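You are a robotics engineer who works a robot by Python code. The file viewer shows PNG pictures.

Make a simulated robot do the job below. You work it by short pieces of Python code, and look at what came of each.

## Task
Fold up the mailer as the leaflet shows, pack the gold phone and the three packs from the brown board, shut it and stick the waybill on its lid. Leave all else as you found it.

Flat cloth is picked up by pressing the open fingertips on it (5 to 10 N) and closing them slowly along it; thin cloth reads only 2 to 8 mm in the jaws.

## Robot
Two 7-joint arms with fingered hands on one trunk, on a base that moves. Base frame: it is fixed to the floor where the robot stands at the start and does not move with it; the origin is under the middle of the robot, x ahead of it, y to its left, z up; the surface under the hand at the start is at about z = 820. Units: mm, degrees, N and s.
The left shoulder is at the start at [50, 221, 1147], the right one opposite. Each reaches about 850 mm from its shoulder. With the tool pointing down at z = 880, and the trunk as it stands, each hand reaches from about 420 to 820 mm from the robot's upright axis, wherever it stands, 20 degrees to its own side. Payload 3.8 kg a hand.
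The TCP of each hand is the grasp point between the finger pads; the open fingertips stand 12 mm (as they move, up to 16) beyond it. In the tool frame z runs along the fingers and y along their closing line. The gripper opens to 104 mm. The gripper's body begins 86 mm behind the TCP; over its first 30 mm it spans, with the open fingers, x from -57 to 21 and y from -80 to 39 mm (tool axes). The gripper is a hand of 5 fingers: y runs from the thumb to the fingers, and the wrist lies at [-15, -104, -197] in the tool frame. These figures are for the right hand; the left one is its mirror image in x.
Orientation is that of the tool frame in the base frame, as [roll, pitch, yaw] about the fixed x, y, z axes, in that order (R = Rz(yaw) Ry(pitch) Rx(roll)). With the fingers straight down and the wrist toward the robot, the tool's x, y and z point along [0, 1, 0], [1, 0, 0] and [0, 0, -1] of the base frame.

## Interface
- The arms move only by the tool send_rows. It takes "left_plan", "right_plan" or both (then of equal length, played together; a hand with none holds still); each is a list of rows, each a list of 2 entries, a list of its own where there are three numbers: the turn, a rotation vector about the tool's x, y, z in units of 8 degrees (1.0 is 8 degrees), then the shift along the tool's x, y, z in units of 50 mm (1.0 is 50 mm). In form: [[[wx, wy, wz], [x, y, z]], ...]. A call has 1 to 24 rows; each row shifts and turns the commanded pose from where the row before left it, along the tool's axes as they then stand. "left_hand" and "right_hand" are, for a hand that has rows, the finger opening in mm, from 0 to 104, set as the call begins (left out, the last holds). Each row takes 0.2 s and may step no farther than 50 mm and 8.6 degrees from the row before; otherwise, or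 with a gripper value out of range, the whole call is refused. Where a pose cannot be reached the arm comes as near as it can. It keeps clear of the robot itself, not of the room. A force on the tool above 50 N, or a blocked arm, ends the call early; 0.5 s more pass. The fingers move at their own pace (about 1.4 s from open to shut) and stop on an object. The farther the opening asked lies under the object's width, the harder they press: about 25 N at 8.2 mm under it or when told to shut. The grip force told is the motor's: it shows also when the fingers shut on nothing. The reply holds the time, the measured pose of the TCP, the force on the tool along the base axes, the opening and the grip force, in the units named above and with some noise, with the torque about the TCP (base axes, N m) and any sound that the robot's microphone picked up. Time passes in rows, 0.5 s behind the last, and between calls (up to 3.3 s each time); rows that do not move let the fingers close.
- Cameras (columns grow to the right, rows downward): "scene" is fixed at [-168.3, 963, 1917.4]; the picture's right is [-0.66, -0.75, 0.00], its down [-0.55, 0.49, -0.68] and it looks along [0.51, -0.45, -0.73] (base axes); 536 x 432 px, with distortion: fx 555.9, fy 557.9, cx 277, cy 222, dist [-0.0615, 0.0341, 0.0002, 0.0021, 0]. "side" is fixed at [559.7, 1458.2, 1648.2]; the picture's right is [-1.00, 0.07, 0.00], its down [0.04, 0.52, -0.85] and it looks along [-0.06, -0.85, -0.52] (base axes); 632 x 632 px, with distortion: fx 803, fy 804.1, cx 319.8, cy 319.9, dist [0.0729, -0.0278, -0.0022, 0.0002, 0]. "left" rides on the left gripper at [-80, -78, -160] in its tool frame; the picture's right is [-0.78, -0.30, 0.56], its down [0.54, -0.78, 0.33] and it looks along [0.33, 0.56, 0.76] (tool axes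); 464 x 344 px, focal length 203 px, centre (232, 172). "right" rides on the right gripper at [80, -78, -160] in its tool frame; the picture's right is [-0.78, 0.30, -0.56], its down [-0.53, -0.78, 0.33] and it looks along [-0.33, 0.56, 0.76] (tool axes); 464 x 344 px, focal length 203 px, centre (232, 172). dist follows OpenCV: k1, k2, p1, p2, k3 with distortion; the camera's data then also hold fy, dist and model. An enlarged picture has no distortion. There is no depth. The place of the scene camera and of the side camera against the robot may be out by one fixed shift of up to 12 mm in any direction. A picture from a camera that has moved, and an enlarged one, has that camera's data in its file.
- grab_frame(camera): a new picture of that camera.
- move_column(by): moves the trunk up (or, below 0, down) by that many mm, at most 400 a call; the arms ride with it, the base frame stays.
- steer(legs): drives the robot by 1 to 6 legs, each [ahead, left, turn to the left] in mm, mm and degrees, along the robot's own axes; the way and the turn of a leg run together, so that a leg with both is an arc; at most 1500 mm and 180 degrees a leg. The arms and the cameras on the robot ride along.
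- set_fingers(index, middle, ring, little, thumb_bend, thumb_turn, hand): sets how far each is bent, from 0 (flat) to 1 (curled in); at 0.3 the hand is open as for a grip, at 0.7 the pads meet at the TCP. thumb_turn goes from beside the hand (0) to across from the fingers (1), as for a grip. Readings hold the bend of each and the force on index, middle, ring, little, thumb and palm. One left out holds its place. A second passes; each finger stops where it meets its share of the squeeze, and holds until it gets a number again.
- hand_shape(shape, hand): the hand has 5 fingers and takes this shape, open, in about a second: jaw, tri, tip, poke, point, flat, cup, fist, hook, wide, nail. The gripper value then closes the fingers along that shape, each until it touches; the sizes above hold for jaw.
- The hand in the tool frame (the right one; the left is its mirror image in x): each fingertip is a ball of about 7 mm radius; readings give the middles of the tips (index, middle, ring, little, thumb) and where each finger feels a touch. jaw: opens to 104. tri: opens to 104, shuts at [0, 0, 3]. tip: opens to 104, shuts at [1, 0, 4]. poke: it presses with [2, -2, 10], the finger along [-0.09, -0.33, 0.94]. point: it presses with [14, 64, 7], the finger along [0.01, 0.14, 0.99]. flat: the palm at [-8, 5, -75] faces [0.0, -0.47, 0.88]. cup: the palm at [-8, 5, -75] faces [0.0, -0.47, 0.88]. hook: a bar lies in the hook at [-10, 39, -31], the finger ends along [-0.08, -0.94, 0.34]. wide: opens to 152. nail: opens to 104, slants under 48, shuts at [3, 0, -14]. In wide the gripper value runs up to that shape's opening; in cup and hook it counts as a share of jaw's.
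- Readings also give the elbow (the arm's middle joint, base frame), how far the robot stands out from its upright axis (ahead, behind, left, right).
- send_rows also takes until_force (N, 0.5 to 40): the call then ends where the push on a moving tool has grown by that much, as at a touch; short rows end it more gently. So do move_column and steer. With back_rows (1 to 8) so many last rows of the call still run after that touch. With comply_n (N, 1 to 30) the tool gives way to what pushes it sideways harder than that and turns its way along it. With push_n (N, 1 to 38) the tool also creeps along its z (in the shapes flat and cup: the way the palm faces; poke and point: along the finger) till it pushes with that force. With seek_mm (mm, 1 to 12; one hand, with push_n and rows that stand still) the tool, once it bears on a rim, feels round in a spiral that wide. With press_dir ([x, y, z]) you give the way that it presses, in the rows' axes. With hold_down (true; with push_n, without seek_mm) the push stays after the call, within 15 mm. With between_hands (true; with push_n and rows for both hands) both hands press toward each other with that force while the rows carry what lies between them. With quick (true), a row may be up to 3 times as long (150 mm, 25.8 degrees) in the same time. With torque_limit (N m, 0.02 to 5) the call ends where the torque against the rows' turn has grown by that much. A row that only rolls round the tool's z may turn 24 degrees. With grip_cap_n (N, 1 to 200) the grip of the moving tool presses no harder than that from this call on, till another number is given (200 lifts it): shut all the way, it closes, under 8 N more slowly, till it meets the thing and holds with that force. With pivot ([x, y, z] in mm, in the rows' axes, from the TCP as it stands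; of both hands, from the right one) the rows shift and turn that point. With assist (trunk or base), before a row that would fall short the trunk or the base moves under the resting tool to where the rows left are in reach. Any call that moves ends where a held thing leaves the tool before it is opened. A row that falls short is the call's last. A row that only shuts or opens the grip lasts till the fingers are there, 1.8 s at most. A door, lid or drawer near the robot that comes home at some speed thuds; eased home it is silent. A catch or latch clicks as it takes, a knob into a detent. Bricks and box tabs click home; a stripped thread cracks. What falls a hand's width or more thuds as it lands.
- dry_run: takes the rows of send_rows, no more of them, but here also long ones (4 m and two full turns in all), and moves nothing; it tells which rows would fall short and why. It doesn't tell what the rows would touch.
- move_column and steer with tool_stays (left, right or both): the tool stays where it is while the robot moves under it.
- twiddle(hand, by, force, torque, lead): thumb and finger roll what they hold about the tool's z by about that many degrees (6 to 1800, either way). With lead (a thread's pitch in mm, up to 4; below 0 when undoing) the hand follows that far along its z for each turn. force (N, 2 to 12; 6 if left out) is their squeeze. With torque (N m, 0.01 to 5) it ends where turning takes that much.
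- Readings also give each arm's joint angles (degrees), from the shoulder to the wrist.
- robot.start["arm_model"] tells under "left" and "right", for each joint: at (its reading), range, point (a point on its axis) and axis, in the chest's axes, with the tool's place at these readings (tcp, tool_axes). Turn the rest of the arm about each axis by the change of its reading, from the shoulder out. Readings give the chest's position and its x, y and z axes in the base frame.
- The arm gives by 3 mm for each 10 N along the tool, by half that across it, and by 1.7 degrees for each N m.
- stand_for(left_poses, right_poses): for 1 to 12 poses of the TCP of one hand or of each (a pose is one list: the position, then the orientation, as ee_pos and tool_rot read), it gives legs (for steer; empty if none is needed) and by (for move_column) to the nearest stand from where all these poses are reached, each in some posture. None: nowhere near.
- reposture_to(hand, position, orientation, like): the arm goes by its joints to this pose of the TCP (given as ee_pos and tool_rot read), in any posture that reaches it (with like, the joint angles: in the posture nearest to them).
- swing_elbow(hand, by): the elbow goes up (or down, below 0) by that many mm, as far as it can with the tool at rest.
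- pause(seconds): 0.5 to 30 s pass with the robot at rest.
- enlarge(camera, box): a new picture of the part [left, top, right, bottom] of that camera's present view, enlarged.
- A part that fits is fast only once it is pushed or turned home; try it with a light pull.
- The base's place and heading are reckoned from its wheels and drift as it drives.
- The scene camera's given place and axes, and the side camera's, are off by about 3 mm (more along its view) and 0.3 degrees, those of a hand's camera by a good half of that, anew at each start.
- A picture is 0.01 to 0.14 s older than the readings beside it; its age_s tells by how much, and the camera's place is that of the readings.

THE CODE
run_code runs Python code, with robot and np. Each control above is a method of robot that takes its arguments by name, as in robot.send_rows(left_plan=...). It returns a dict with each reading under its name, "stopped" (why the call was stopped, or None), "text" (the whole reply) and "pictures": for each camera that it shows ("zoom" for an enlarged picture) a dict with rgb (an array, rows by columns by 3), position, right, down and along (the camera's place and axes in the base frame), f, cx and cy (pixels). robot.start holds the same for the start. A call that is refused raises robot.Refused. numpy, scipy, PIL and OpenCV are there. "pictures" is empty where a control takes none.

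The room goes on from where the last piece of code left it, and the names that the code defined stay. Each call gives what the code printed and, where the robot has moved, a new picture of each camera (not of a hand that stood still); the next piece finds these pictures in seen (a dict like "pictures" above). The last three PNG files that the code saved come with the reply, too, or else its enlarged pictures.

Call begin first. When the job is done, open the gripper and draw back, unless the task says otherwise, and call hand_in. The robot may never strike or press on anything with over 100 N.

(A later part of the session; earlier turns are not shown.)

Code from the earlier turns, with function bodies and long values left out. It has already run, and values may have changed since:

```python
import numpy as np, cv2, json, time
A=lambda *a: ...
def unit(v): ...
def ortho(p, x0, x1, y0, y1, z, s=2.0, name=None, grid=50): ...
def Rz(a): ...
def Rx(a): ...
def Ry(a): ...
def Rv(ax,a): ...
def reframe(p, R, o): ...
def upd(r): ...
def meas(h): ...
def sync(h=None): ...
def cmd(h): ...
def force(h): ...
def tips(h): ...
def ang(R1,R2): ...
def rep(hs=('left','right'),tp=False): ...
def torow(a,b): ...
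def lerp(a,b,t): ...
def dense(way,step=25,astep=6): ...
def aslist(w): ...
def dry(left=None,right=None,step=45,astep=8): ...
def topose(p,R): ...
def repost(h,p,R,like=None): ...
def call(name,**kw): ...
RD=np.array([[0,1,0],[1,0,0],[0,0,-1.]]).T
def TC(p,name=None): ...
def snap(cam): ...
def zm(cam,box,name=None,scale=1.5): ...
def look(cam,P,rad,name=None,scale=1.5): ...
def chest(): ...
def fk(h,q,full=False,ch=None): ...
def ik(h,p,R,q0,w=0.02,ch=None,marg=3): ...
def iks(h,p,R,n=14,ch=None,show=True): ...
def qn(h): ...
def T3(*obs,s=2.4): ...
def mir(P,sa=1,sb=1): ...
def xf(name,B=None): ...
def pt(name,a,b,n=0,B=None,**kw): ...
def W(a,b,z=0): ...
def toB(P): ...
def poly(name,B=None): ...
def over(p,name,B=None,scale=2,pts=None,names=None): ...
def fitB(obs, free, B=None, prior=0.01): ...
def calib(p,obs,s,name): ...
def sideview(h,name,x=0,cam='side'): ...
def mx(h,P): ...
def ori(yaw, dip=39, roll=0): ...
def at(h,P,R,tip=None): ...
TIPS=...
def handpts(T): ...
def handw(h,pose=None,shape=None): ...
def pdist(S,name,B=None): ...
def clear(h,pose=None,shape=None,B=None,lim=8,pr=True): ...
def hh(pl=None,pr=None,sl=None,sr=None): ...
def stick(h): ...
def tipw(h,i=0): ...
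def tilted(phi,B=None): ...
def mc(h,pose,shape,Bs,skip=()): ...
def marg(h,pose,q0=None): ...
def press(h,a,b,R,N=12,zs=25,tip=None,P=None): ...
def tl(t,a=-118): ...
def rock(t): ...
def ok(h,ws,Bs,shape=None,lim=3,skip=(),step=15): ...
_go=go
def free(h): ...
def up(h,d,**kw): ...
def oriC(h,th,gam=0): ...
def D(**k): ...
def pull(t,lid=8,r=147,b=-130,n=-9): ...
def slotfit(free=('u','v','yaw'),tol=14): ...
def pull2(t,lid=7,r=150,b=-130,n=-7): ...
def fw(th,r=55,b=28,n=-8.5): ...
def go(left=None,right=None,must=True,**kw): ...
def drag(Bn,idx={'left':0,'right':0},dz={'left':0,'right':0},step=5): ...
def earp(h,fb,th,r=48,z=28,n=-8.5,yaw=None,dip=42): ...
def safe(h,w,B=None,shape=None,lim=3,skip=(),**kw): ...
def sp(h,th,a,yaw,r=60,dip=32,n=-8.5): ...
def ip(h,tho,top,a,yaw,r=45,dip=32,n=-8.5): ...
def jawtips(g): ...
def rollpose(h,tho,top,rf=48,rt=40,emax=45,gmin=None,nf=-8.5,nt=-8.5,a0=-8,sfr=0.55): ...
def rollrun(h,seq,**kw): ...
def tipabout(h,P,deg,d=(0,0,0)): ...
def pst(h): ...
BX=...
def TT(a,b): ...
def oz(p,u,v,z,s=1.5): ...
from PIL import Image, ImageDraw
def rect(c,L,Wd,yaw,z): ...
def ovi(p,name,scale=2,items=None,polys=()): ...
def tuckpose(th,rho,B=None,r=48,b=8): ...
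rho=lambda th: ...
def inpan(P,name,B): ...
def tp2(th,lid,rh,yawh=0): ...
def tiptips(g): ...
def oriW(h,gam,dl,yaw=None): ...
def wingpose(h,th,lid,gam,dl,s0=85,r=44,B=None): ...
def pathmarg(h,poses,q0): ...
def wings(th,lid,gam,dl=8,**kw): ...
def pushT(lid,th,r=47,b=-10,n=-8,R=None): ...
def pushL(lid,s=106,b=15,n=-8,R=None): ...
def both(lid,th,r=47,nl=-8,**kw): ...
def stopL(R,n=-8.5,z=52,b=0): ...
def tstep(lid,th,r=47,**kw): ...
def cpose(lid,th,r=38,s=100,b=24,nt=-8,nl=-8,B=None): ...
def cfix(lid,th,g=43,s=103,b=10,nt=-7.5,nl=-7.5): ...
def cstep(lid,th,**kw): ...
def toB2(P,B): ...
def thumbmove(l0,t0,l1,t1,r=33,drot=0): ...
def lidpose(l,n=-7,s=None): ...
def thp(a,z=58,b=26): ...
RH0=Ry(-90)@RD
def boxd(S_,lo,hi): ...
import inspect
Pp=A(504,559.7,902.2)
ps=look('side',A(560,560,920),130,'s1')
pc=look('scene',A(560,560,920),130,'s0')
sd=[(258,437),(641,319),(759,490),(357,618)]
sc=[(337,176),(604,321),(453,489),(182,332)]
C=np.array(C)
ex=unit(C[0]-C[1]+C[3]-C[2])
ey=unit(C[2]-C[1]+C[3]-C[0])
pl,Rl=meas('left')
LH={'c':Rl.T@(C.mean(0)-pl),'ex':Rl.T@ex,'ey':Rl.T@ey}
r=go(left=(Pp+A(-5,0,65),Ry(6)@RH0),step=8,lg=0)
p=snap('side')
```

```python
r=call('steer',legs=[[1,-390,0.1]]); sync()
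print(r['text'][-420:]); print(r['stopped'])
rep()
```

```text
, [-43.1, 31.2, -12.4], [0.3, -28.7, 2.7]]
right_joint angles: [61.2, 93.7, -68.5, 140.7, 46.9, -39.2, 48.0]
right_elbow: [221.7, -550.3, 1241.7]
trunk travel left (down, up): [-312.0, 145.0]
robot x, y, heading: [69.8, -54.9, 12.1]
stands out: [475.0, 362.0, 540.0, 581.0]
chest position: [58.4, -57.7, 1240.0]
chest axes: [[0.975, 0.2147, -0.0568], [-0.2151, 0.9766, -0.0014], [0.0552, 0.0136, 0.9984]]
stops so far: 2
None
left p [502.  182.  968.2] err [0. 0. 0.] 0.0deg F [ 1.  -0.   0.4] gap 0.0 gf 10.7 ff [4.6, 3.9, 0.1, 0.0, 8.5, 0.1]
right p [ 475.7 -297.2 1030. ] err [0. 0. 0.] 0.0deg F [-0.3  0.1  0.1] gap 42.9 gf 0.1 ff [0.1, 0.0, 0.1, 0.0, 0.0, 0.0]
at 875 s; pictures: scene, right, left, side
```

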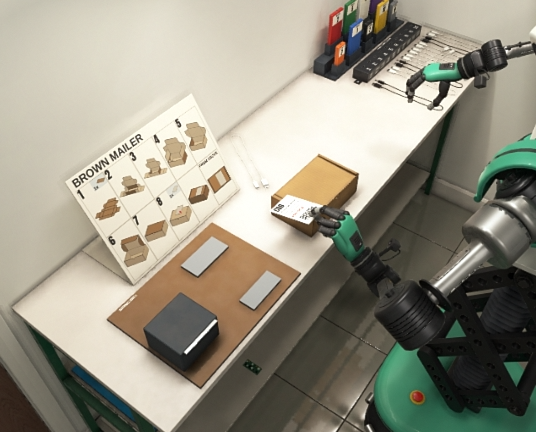

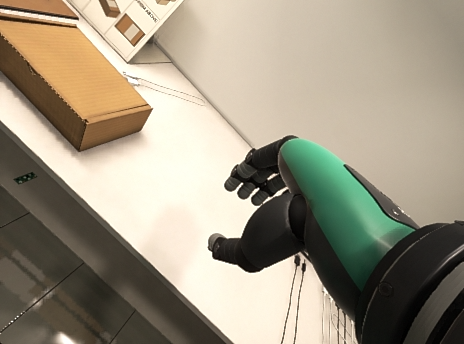

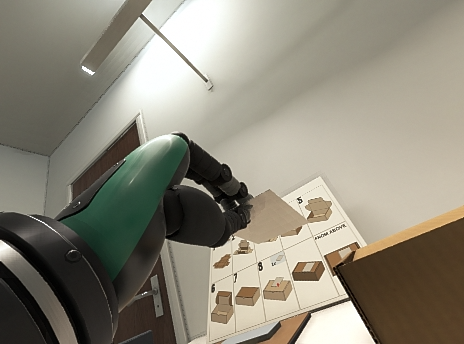

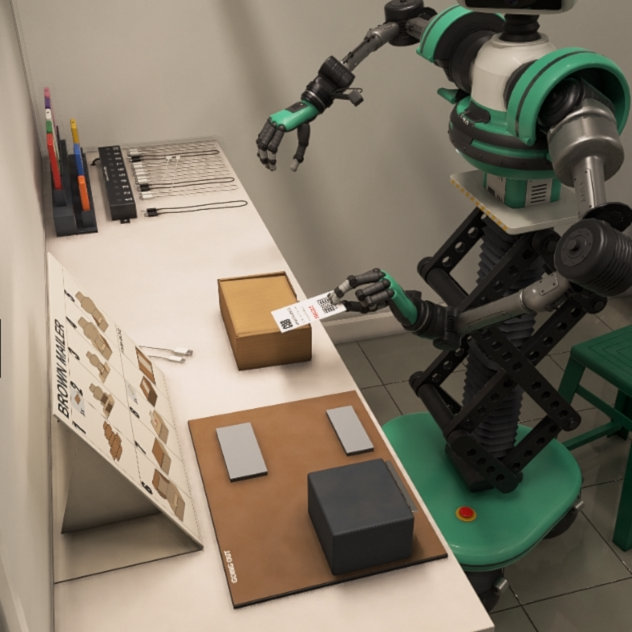

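```python
ps=look('side',A(585,70,900),150,'s1'); pc=look('scene',A(585,70,900),150,'s0')
over(snap('right'),'r0',BX,2)
```

```text
at 875 s; pictures: s1.png, s0.png, r0.png
```

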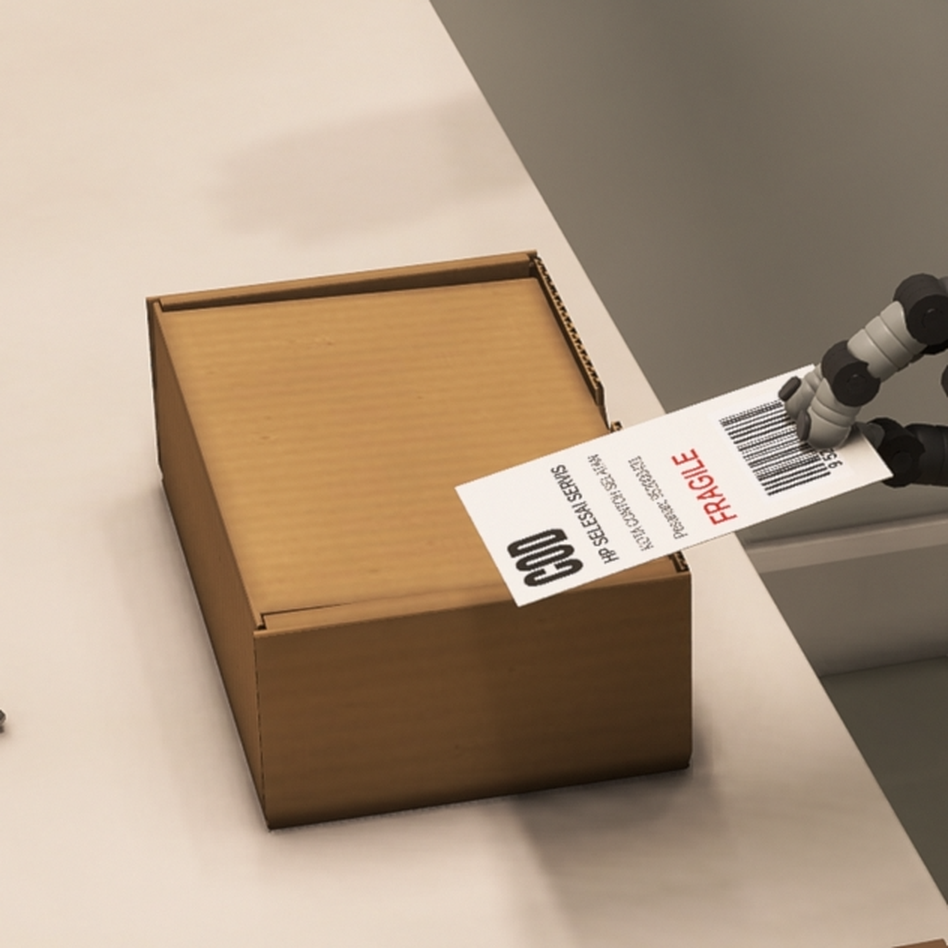

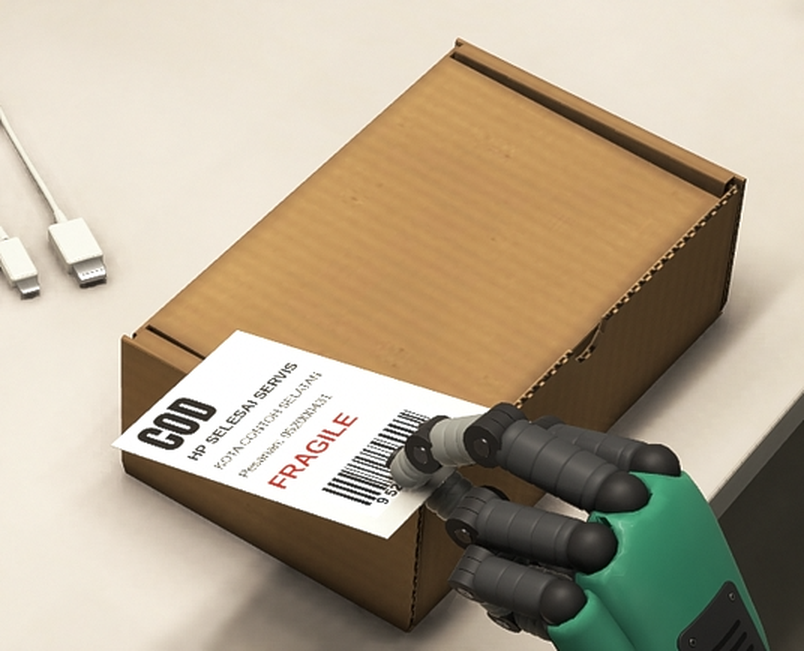

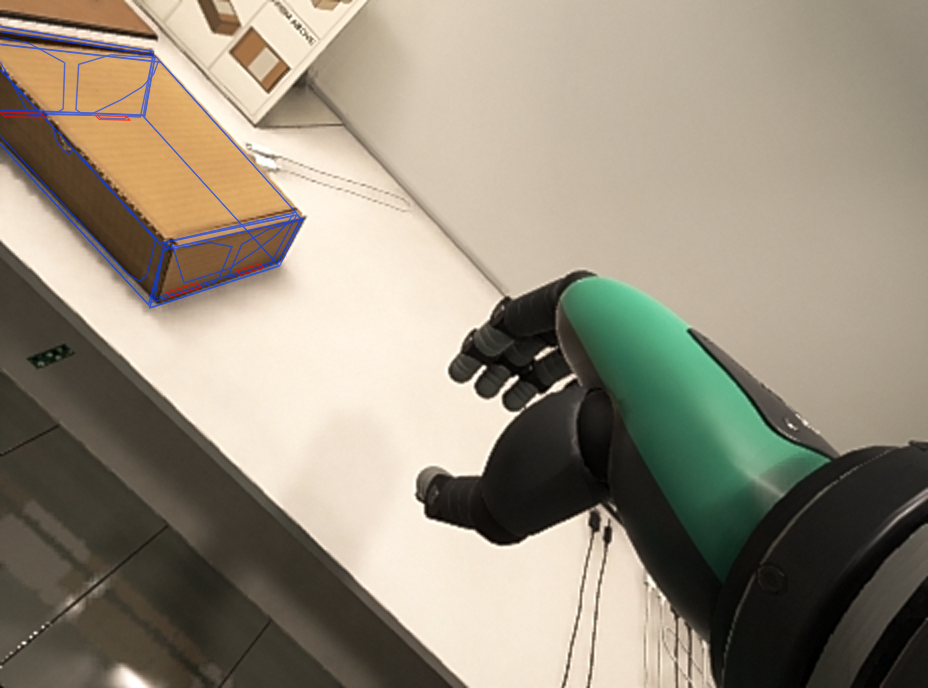

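```python
BR=T3((ps,147,297),(pc,458,39),s=1.5); FR=T3((ps,535,251),(pc,746,179),s=1.5); BL=T3((ps,254,631),(pc,121,337),s=1.5)
FL=oz(ps,690,572,FR[2],1.5); print('FL',FL)
lBR=T3((ps,163,311),(pc,453,56),s=1.5); lFR=T3((ps,534,278),(pc,718,197),s=1.5); lBL=T3((ps,261,614),(pc,150,324),s=1.5)
cB=(BR+FR+BL+FL)/4; print('box centre',cB,'yaw',np.degrees(np.arctan2(*(BR-FR+BL-FL)[[1,0]])),np.degrees(np.arctan2(-(BL-BR+FL-FR)[0],(BL-BR+FL-FR)[1])))
c0=T3((ps,455,488),(pc,239,330),s=1.5); c3=T3((ps,518,607),(pc,111,445),s=1.5); c2=T3((ps,893,475),(pc,387,538),s=1.5)
cL=(c0+c2)/2; ex=unit(c3-c2); ey=unit(c3-c0)
print(cL,np.degrees(np.arcsin(ex[2])),np.degrees(np.arctan2(ex[1],ex[0])),np.degrees(np.arcsin(ey[2])),np.degrees(np.arctan2(-ey[0],ey[1])))
pl,Rl=meas('left'); print(pl, Rl.T@(cL-pl), Rl.T@ex, LH)
```

```text
[662.8 -85.8 893.5] [0.0, 0.0]
[527.  -83.7 892.7] [0.0, 0.0]
[668.1 133.1 894.4] [0.0, 0.0]
FL [531.6 134.  892.7]
[659.1 -76.7 892.5] [0.2, 0.2]
[531.2 -70.  890.3] [0.5, 0.5]
[664.  120.5 892.7] [0.7, 0.7]
box centre [597.4  24.4 893.3] yaw -0.6480478446517098 -1.2912715954283769
[607.1 143.9 941.4] [0.4, 0.4]
[606.5 220.5 946.1] [0.5, 0.5]
[494.2 218.2 970. ] [0.1, 0.1]
[550.7 181.1 955.7] -11.994176698569511 1.1454882155738322 3.5496463595332255 0.49812508264549904
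[502.  182.  968.2] [-1.2 -7.5 49.7] [ 0.  -0.1  1. ] {'c': array([ 7.6, -6.7, 53.5]), 'ex': array([ 0. , -0.1,  1. ]), 'ey': array([ 1.,  0., -0.])}
at 875 s; pictures: none, as the robot has not moved
```

```python
FE=Rl.T@((c0+c3)/2-pl); print(FE)
def Lpose(E,pitch,yaw=-1.8,roll=-3.0):
    R=Rz(yaw)@Rx(roll)@Ry(pitch)@RH0
    return (A(*E)-R@FE,R)
w=[Lpose((620,100,940),8),Lpose((653.5,22.5,922),11)]
print(w[-1][0]); print(dry(left=w)[:100]); print(pathmarg('left',w,qn('left')))
r=go(left=w,step=15,astep=3,lg=0)
rep(('left',),True)
ps=look('side',A(585,25,910),140,'s1'); pc=look('scene',A(585,25,910),140,'s0')
```

```text
[ -0.3 -13.6 106.8]
[551.4  27.7 955.6]
every row is in reach
left fingertips at the last pose, as now bent (base frame): [[540.0, 134.0, 95
(26.0, array([ 39.,  54., -93., 108., -86., -89., 129.]), array([ 40.,  40., -91., 100., -81., -85., 123.]))
left p [551.6  27.1 954.8] err [ 0.2 -0.6 -0.8] 0.3deg F [ 0.1  0.7 -0.7] gap 0.0 gf 9.8 ff [4.7, 3.8, 0.0, 0.0, 8.6, 0.0]
left p [551.6  27.1 954.8] err [ 0.2 -0.6 -0.8] 0.3deg F [ 0.1  0.7 -0.7] gap 0.0 gf 9.8 ff [4.7, 3.8, 0.0, 0.0, 8.6, 0.0]
   tips [[556.2, 16.8, 957.2], [556.7, 35.4, 957.6], [487.9, 55.8, 960.6], [482.9, 66.4, 960.9], [552.8, 25.8, 947.2]]
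   q [39.5, 39.5, -90.1, 99.8, -81.2, -85.0, 122.7] elbow [ 226.9  315.3 1040.4]
at 878 s; pictures: scene, left, side, s1.png, s0.png
```

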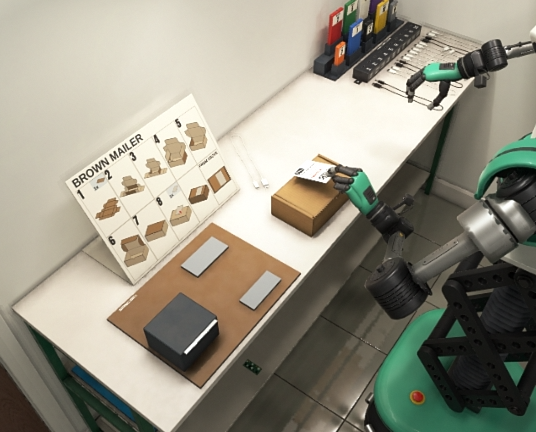

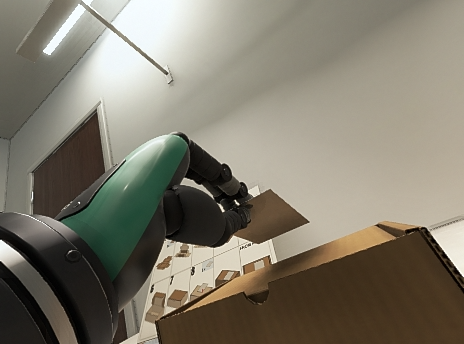

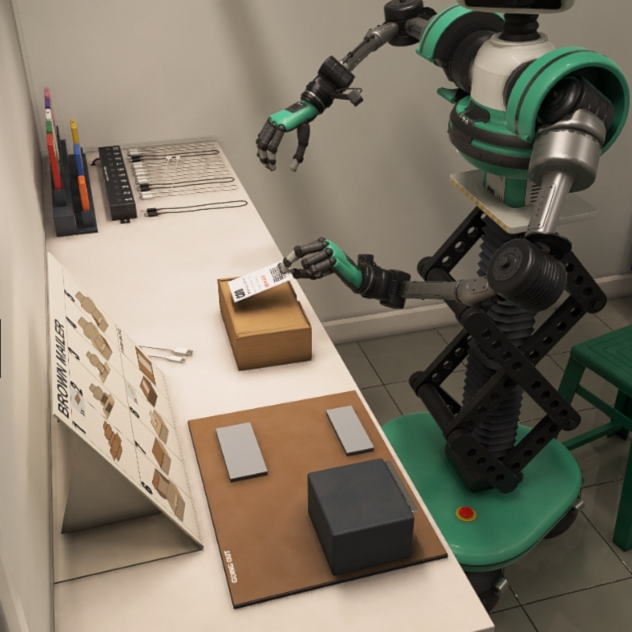

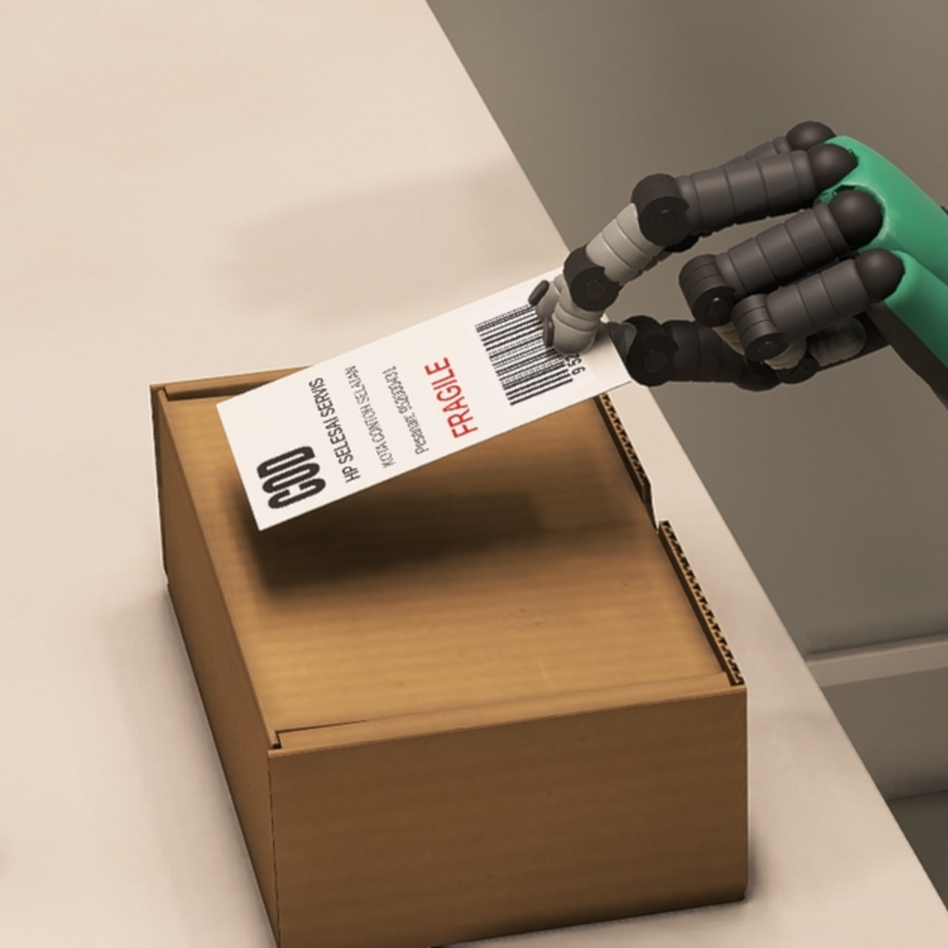

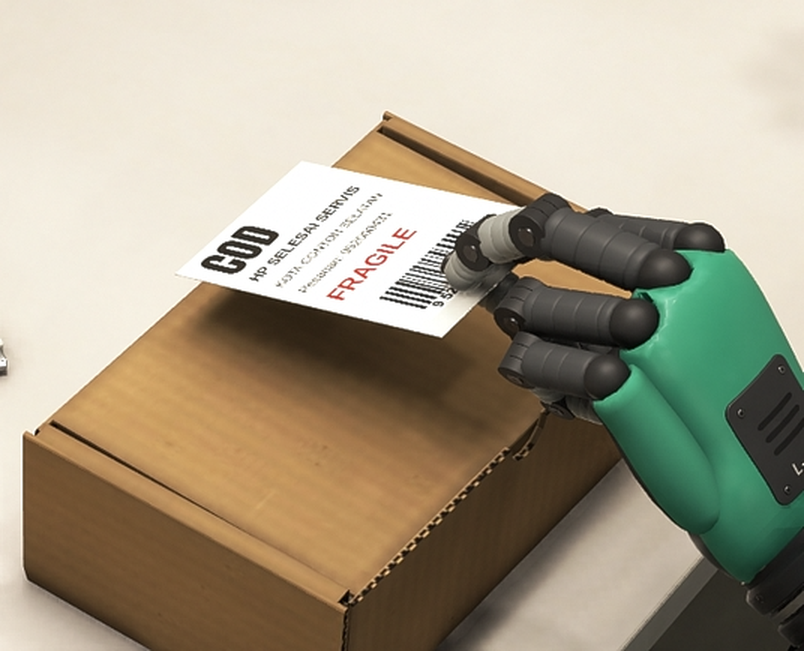

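```python
c0=T3((ps,216,404),(pc,303,161),s=1.5); c3=T3((ps,259,530),(pc,175,274),s=1.5); c2=T3((ps,637,380),(pc,442,337),s=1.5)
ex=unit(c3-c2); ey=unit(c3-c0)
print((c0+c3)/2,np.degrees(np.arcsin(ex[2])),np.degrees(np.arctan2(ex[1],ex[0])),np.degrees(np.arcsin(ey[2])),np.degrees(np.arctan2(-ey[0],ey[1])))
def ray(p,u,v,s=1.5):
    u=(u+.5)/s-.5; v=(v+.5)/s-.5
    return A(*p['position']),unit(A(*p['along'])+(u-p['cx'])/p['f']*A(*p['right'])+(v-p['cy'])/p['f']*A(*p['down']))
def onv(p,u,v,V,s=1.5):
    o,d=ray(p,u,v,s); return o+d*(V-o[1])/d[1]
for q in [(650,351),(645,386),(700,380),(760,390),(610,330)]:
    print(q,onv(ps,*q,23))
print(ray(ps,650,351)[1])
```

```text
[653.8 -15.4 922.7] [0.2, 0.2]
[655.5  61.1 922.6] [0.3, 0.3]
[544.7  65.  957.1] [0.5, 0.5]
[654.6  22.9 922.6] -17.271700422377634 -1.999201162028327 -0.06934648256445286 -1.3447838731175825
(650, 351) [529.8  23.  942.2]
(645, 386) [531.5  23.  930.7]
(700, 380) [514.6  23.  930.2]
(760, 390) [496.1  23.  924.1]
(610, 330) [541.8  23.  950.9]
[-0.2 -0.9 -0.5]
at 878 s; pictures: none, as the robot has not moved
```

```python
r=call('hand_shape',shape='poke',hand='right'); sync('right')
print([l for l in r['text'].split('\n') if l.startswith('right')])
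PK=A(2,-2,10)
for yaw in (45,55,65,75):
  for pit in (-15,0):
    Rr=Rz(yaw)@Ry(pit)@RD
    w=[(A(600,-120,1030),Rr),(A(644,23,960)-Rr@PK,Rr),(A(644,23,893)-Rr@PK,Rr),(A(548,50,890)-Rr@PK,Rr)]
    print(yaw,pit,dry(right=w)[:25],pathmarg('right',w,qn('right'))[0], 'finger dir',Rr@A(-.09,-.33,.94),'cam',w[2][0]+Rr@A(80,-78,-160))
```

```text
['right_ee_pos: [527.8, -190.8, 1028.9]', 'right_tool_rot: [164.9, -0.1, 121.9]', 'right_ft_force: [0.2, -0.4, -0.1]', 'right_moment: [-0.02, -0.01, 0.01]', 'right_finger_gap: 0.2', 'right_gripper_force: 0.2', 'right_shape: poke', 'right_bend: [0.7, 0.9, 0.92, 0.91, 1.0, 0.96]', 'right_finger forces: [0.1, 0.1, 0.0, 0.0, 0.0, 0.0]', 'right_fingertips: [[2.0, 3.1, 4.0], [-9.0, -3.0, -40.6], [-24.8, -6.7, -50.3], [-38.8, -10.0, -54.1], [10.2, 0.4, -38.8]]', 'right_joint angles: [61.2, 93.7, -68.6, 140.7, 46.6, -39.2, 48.1]', 'right_elbow: [215.6, -550.6, 1242.3]']
45 -15 every row is in reach
rig 39.0 finger dir [ 0.  -0.1 -1. ] cam [ 505.8   -4.9 1037.5]
45 0 every row is in reach
rig 31.0 finger dir [-0.2 -0.3 -0.9] cam [ 535.1   24.4 1063. ]
55 -15 every row is in reach
rig 39.0 finger dir [ 0.  -0.1 -1. ] cam [ 512.8  -28.4 1037.5]
55 0 every row is in reach
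rig 29.0 finger dir [-0.1 -0.3 -0.9] cam [ 536.5    5.5 1063. ]
65 -15 every row is in reach
rig 36.0 finger dir [ 0.  -0.1 -1. ] cam [ 523.7  -50.4 1037.5]
65 0 every row is in reach
rig 26.0 finger dir [-0.1 -0.3 -0.9] cam [ 541.2  -12.9 1063. ]
75 -15 every row is in reach
rig 30.0 finger dir [ 0.1 -0.1 -1. ] cam [ 538.3  -70.2 1037.5]
75 0 every row is in reach
rig 22.0 finger dir [ 0.  -0.3 -0.9] cam [ 549.   -30.2 1063. ]
at 880 s; pictures: scene, right, side
```

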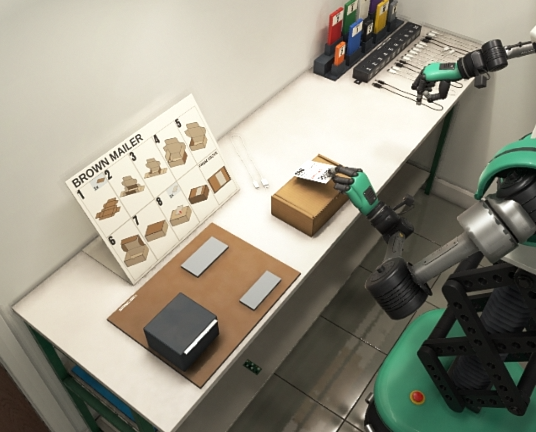

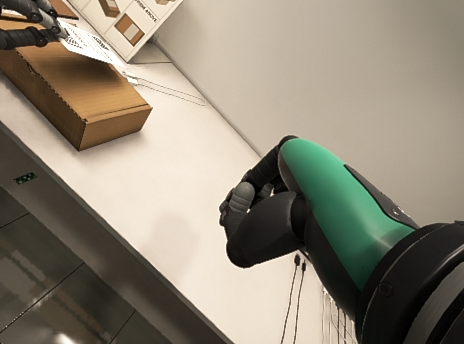

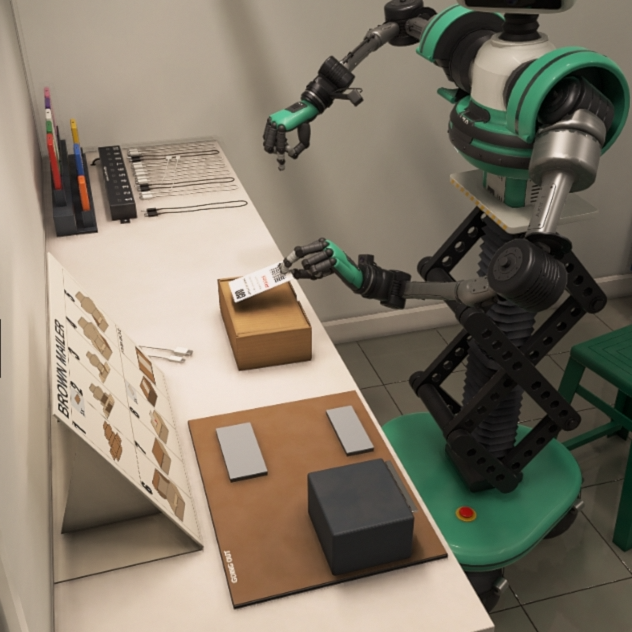

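```python
pl,Rl=meas('left'); FE=Rl.T@((c0+c3)/2-pl); print(FE)
go(left=Lpose((653.5,23,897),9.5,yaw=-1.2),step=5,astep=1,lg=0)
PT=A(2,3.1,4); Rr=Rz(70)@Ry(-10)@RD
def Rp(u,v,z,R=None):
    R=Rr if R is None else R
    return (A(u,v,z)-R@PT,R)
w=[Rp(610,-130,1020),Rp(645,23,975),Rp(645,23,935)]
print(dry(right=w)[:30])
go(right=w,step=25,astep=6)
rep()
ps=look('side',A(595,25,910),130,'s1'); pc=look('scene',A(595,25,910),130,'s0')
Image.fromarray(snap('right')['rgb']).resize((928,688),Image.BICUBIC).save('r0.png')
```

```text
[ -1.3 -12.8 107.4]
left p [550.   27.8 926.5] err [ 0.2 -0.2 -0.7] 0.1deg F [ 0.1 -0.  -0.6] gap 0.0 gf 9.6 ff [4.6, 3.9, 0.1, 0.1, 8.5, 0.0]
every row is in reach
right fi
right p [645.8  21.2 939.3] err [0.2 2.4 0.9] 0.1deg F [0.2 0.1 0.3] gap 0.2 gf 0.1 ff [0.0, 0.0, 0.0, 0.1, 0.0, 0.0]
left p [550.2  28.  926.6] err [ 0.4  0.  -0.6] 0.2deg F [-0.2  0.   0.4] gap 0.0 gf 10.4 ff [4.7, 3.8, 0.1, 0.1, 8.5, 0.0]
right p [645.8  21.2 939.3] err [0.2 2.4 0.9] 0.1deg F [0.2 0.1 0.3] gap 0.2 gf 0.1 ff [0.0, 0.0, 0.0, 0.1, 0.0, 0.0]
at 885 s; pictures: scene, right, left, side, s1.png, s0.png, r0.png
```

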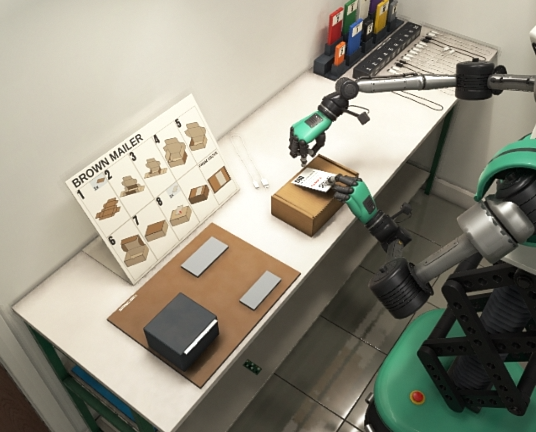

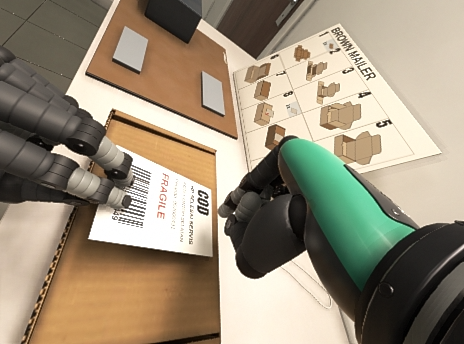

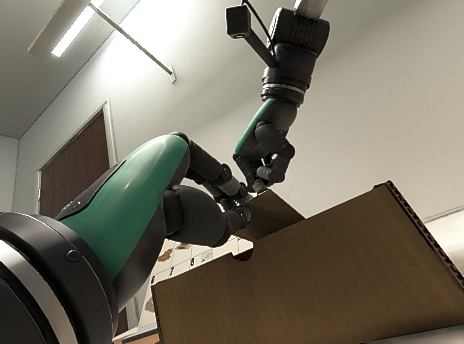

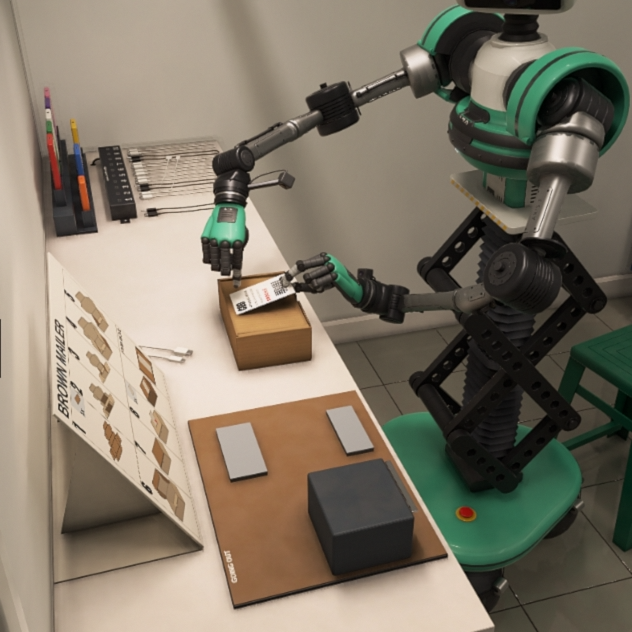

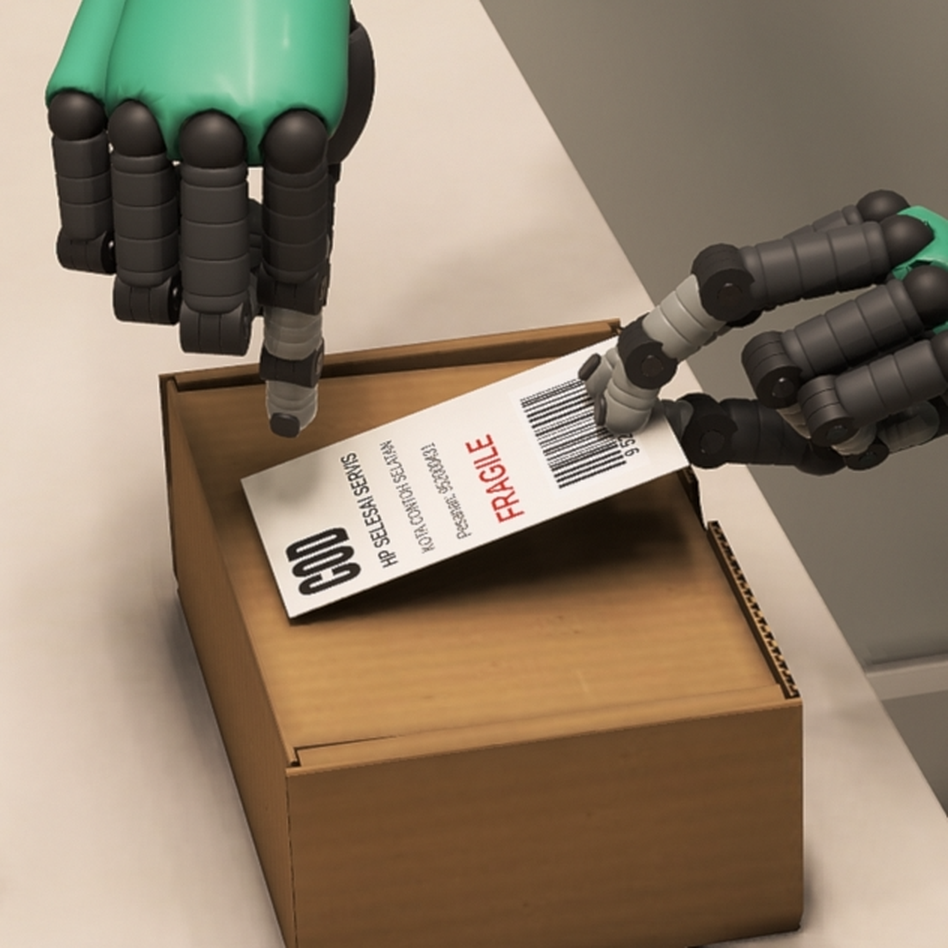

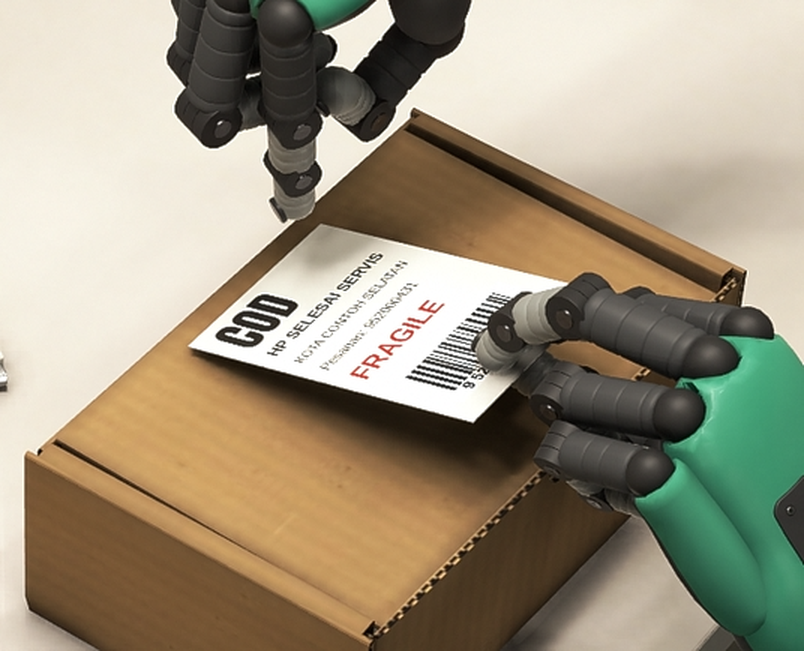

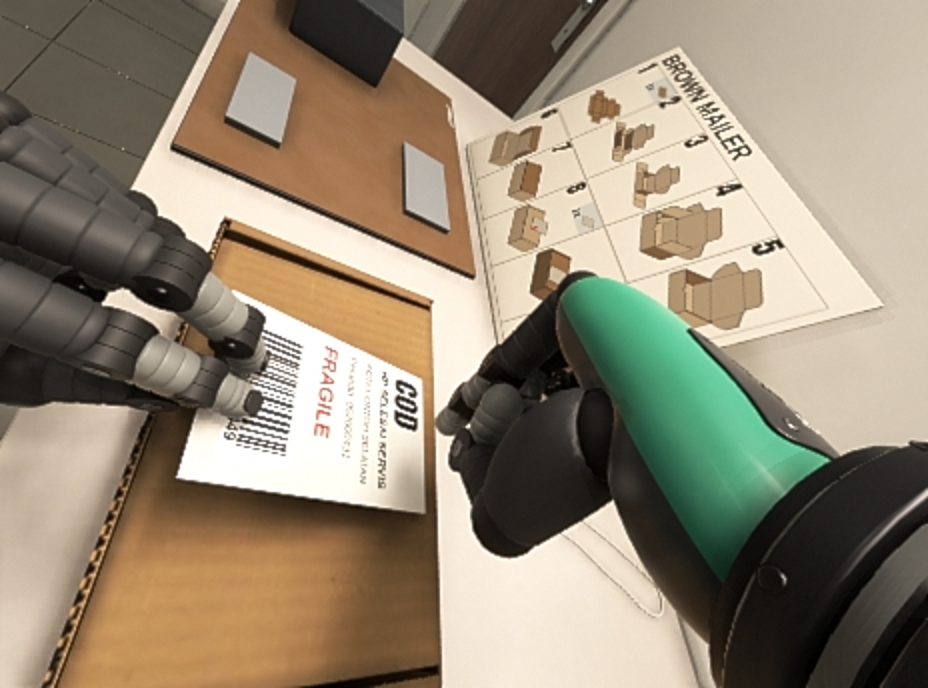

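```python
c0=T3((ps,241,479),(pc,324,224),s=1.5); c3=T3((ps,289,617),(pc,188,346),s=1.5); c2=T3((ps,690,464),(pc,475,422),s=1.5)
ex=unit(c3-c2); ey=unit(c3-c0)
print((c0+c3)/2,np.degrees(np.arcsin(ex[2])),np.degrees(np.arctan2(ex[1],ex[0])),np.degrees(np.arcsin(ey[2])),np.degrees(np.arctan2(-ey[0],ey[1])))
ft=T3((ps,293,411),(pc,297,203),s=1.5); print(ft,tipw('right',0))
print(onv(ps,705,468,23),onv(ps,708,432,23))
print(oz(ps,712,521,893,1.5),oz(ps,693,476,893,1.5))
```

```text
Traceback (most recent call last):
  File "code195", line 1, in <module>
    c0=T3((ps,241,479),(pc,324,224),s=1.5); c3=T3((ps,289,617),(pc,188,346),s=1.5); c2=T3((ps,690,464),(pc,475,422),s=1.5)
  File "code13", line 2, in T3
    X,e=tri(*[(p,(u+.5)/s-.5,(v+.5)/s-.5) for p,u,v in obs]); print(X,e); return X
        ~~~^^^^^^^^^^^^^^^^^^^^^^^^^^^^^^^^^^^^^^^^^^^^^^^^^
ValueError: operands could not be broadcast together with shapes (3,3) (6,6)
at 885 s; pictures: none, as the robot has not moved
```

```python
def ray(p,u,v):
    return unit(A(*p['along'])+(u-p['cx'])/p['f']*A(*p['right'])+(v-p['cy'])/p['f']*A(*p['down']))
def onv(p,u,v,V,s=1.5):
    o=A(*p['position']); d=ray(p,(u+.5)/s-.5,(v+.5)/s-.5); return o+d*(V-o[1])/d[1]
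print('check BR,FR,BL',T3((ps,160,375),(pc,414,109),s=1.5),T3((ps,619,319),(pc,746,271),s=1.5),T3((ps,286,769),(pc,25,454),s=1.5),T3((ps,802,699),(pc,366,648),s=1.5))
c0=T3((ps,241,479),(pc,324,224),s=1.5); c3=T3((ps,289,617),(pc,188,346),s=1.5); c2=T3((ps,690,464),(pc,475,422),s=1.5)
ex=unit(c3-c2); ey=unit(c3-c0)
print((c0+c3)/2,np.degrees(np.arcsin(ex[2])),np.degrees(np.arctan2(ex[1],ex[0])),np.degrees(np.arcsin(ey[2])),np.degrees(np.arctan2(-ey[0],ey[1])))
ft=T3((ps,293,411),(pc,297,203),s=1.5); print(ft,tipw('right',0))
print(onv(ps,705,468,23),onv(ps,708,432,23))
print(oz(ps,712,521,893,1.5),oz(ps,693,476,893,1.5))
```

```text
[662.8 -86.1 893.2] [0.2, 0.2]
[526.8 -82.9 893.3] [0.0, 0.0]
[668.  132.8 893.9] [0.0, 0.0]
[531.9 138.1 894.4] [0.7, 0.7]
check BR,FR,BL [662.8 -86.1 893.2] [526.8 -82.9 893.3] [668.  132.8 893.9] [531.9 138.1 894.4]
[652.2 -14.7 896.1] [0.2, 0.2]
[653.7  62.5 896.4] [0.3, 0.3]
[542.7  63.5 926.6] [0.1, 0.1]
[652.9  23.9 896.2] -15.231109382043014 -0.5228327408080023 0.2514375387942995 -1.1010370552838522
[642.1  18.6 934.1] [0.3, 0.3]
[642.1  18.6 934.1] [643.5  22.7 936.7]
[528.2  23.  900.9] [527.2  23.  912.3]
[530.4  38.6 893. ] [529.2  12.9 893. ]
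at 885 s; pictures: none, as the robot has not moved
```

```python
pl,Rl=meas('left'); FE=Rl.T@((c0+c3)/2-pl); print(FE)
PL=Lpose((653.6,24.8,892.6),9.5,yaw=-1.6,roll=-3.2)
go(left=PL,step=1.5,astep=1,lg=0)
go(right=Rp(647,29,910),step=8)
rep(); print(tipw('right',0))
ps=look('side',A(595,25,905),110,'s1')
Image.fromarray(snap('right')['rgb']).resize((928,688),Image.BICUBIC).save('r0.png')
```

```text
[ -0.5 -12.9 106.4]
left p [551.6  28.3 923. ] err [ 0.7 -1.6  0.2] 0.1deg F [ 0.2  0.1 -0.3] gap 0.0 gf 10.0 ff [4.6, 3.8, 0.0, 0.0, 8.4, 0.0]
right p [648.2  26.2 914.6] err [0.6 1.4 1.2] 0.1deg F [-0.2 -0.3  0. ] gap 0.2 gf 0.1 ff [0.1, 0.1, 0.1, 0.0, 0.1, 0.0]
left p [551.6  28.3 922.9] err [ 0.7 -1.6  0.1] 0.2deg F [ 0.1 -0.  -0.1] gap 0.0 gf 10.4 ff [4.6, 3.7, 0.0, 0.0, 8.2, 0.0]
right p [648.2  26.2 914.6] err [0.6 1.4 1.2] 0.1deg F [-0.2 -0.3  0. ] gap 0.2 gf 0.1 ff [0.1, 0.1, 0.1, 0.0, 0.1, 0.0]
[645.8  27.7 912. ]
at 888 s; pictures: scene, right, left, side, s1.png, r0.png
```

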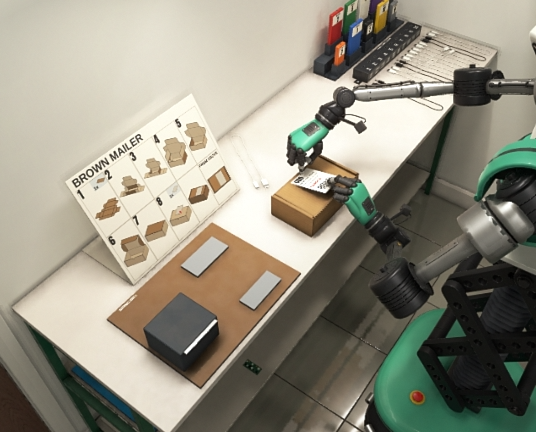

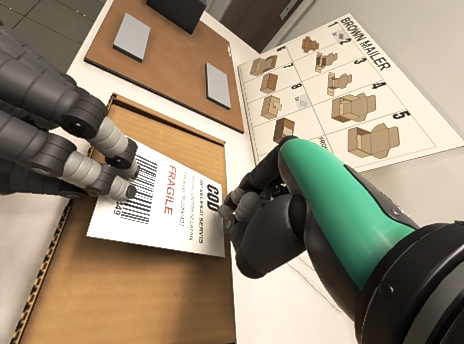

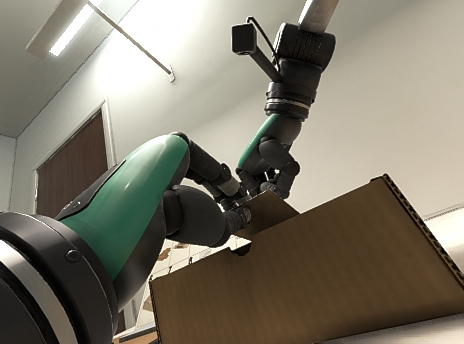

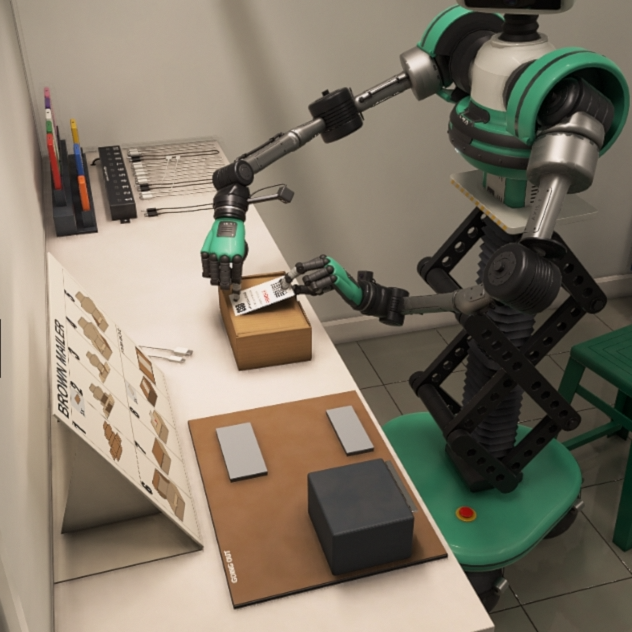

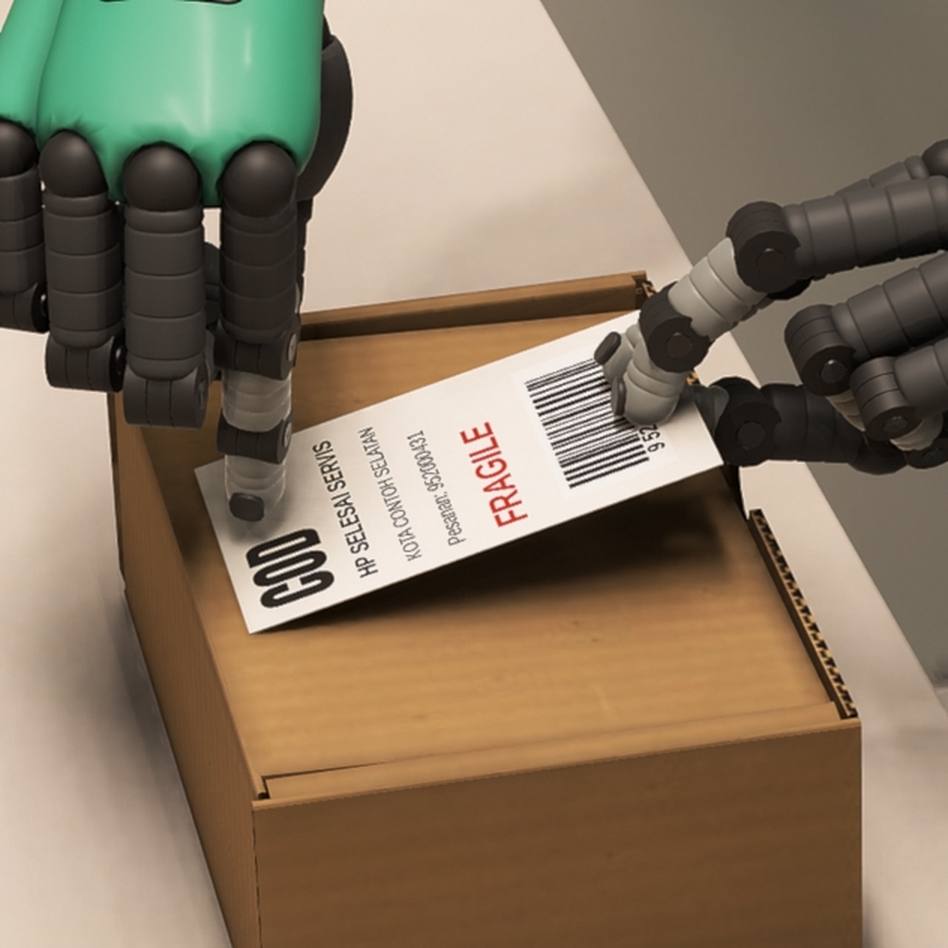

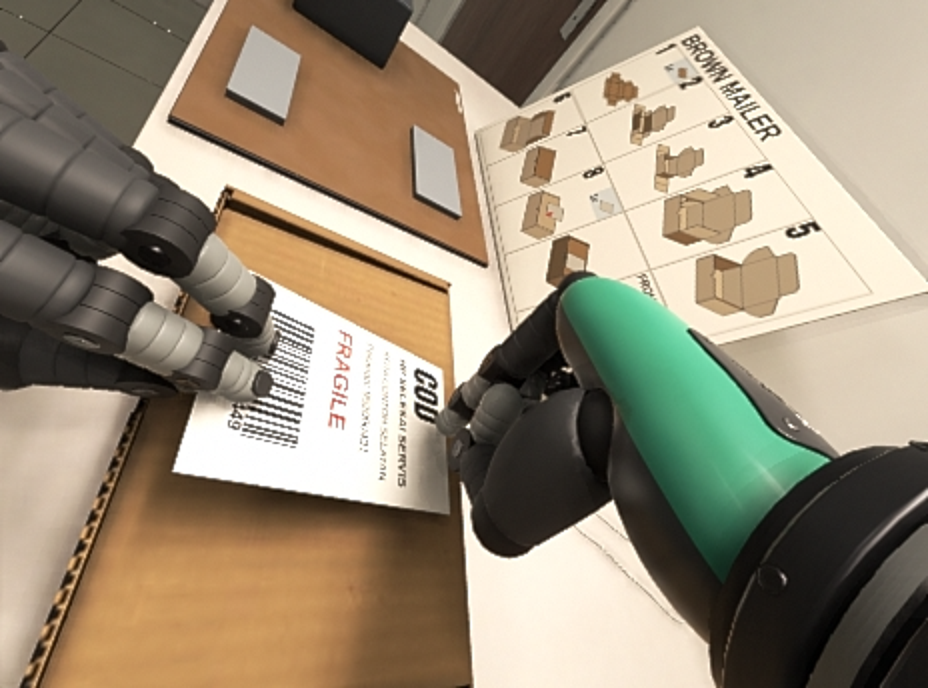

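```python
dn=(Rr.T@A(0,0,-1)).tolist()
Z=[[[0,0,0],[0,0,0]]]
go(right=Rp(647.5,29,905),step=2)
r=call('send_rows',right_plan=Z*10,push_n=2.5,press_dir=dn,hold_down=True)
print(r['stopped']); print([l for l in r['text'].split('\n') if not l.startswith('left')][:16])
print(tipw('right',0)); rep()
ps=look('side',A(595,25,905),110,'s1')
```

```text
right p [647.9  24.2 907.4] err [-0.2 -0.6 -1. ] 0.1deg F [-0.2 -0.3  0.1] gap 0.2 gf 0.1 ff [0.2, 0.1, 0.1, 0.0, 0.1, 0.0]
None
['time_s: 891.4', 'right_ee_pos: [628.2, 161.3, 907.2]', 'right_tool_rot: [170.0, 0.0, 172.3]', 'right_ft_force: [1.4, -1.7, 2.9]', 'right_mean force: [0.21, -0.48, 2.73]', 'right_still pressing with: 2.5', 'right_moment: [0.03, -0.03, 0.0]', 'right_finger_gap: 0.2', 'right_gripper_force: 0.0', 'right_shape: poke', 'right_bend: [0.71, 0.93, 0.95, 0.96, 1.0, 1.0]', 'right_finger forces: [2.6, 0.0, 0.1, 0.0, 0.0, 0.0]', 'right_fingertips: [[1.2, 0.9, 2.8], [-9.8, -4.3, -47.8], [-25.2, -7.5, -55.4], [-37.1, -8.4, -61.8], [6.0, -2.6, -41.0]]', 'right_touch: [[5.1, 4.0, 11.5], -, -, -, -]', 'right_joint angles: [68.9, 8.9, -73.6, 52.8, 92.8, -45.2, -41.5]', 'right_elbow: [412.8, -222.8, 1124.5]']
[647.5  25.5 904.6]
left p [551.5  28.3 923.1] err [ 0.6 -1.6  0.3] 0.1deg F [-0.7 -0.6  0.4] gap 0.0 gf 10.3 ff [4.3, 3.6, 0.0, 0.1, 8.2, 0.0]
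right p [648.1  23.8 907.2] err [ 0.  -1.  -1.2] 0.0deg F [ 1.  -2.   2.9] gap 0.2 gf 0.0 ff [2.6, 0.0, 0.1, 0.0, 0.0, 0.0]
at 891 s; pictures: scene, right, side, s1.png
```

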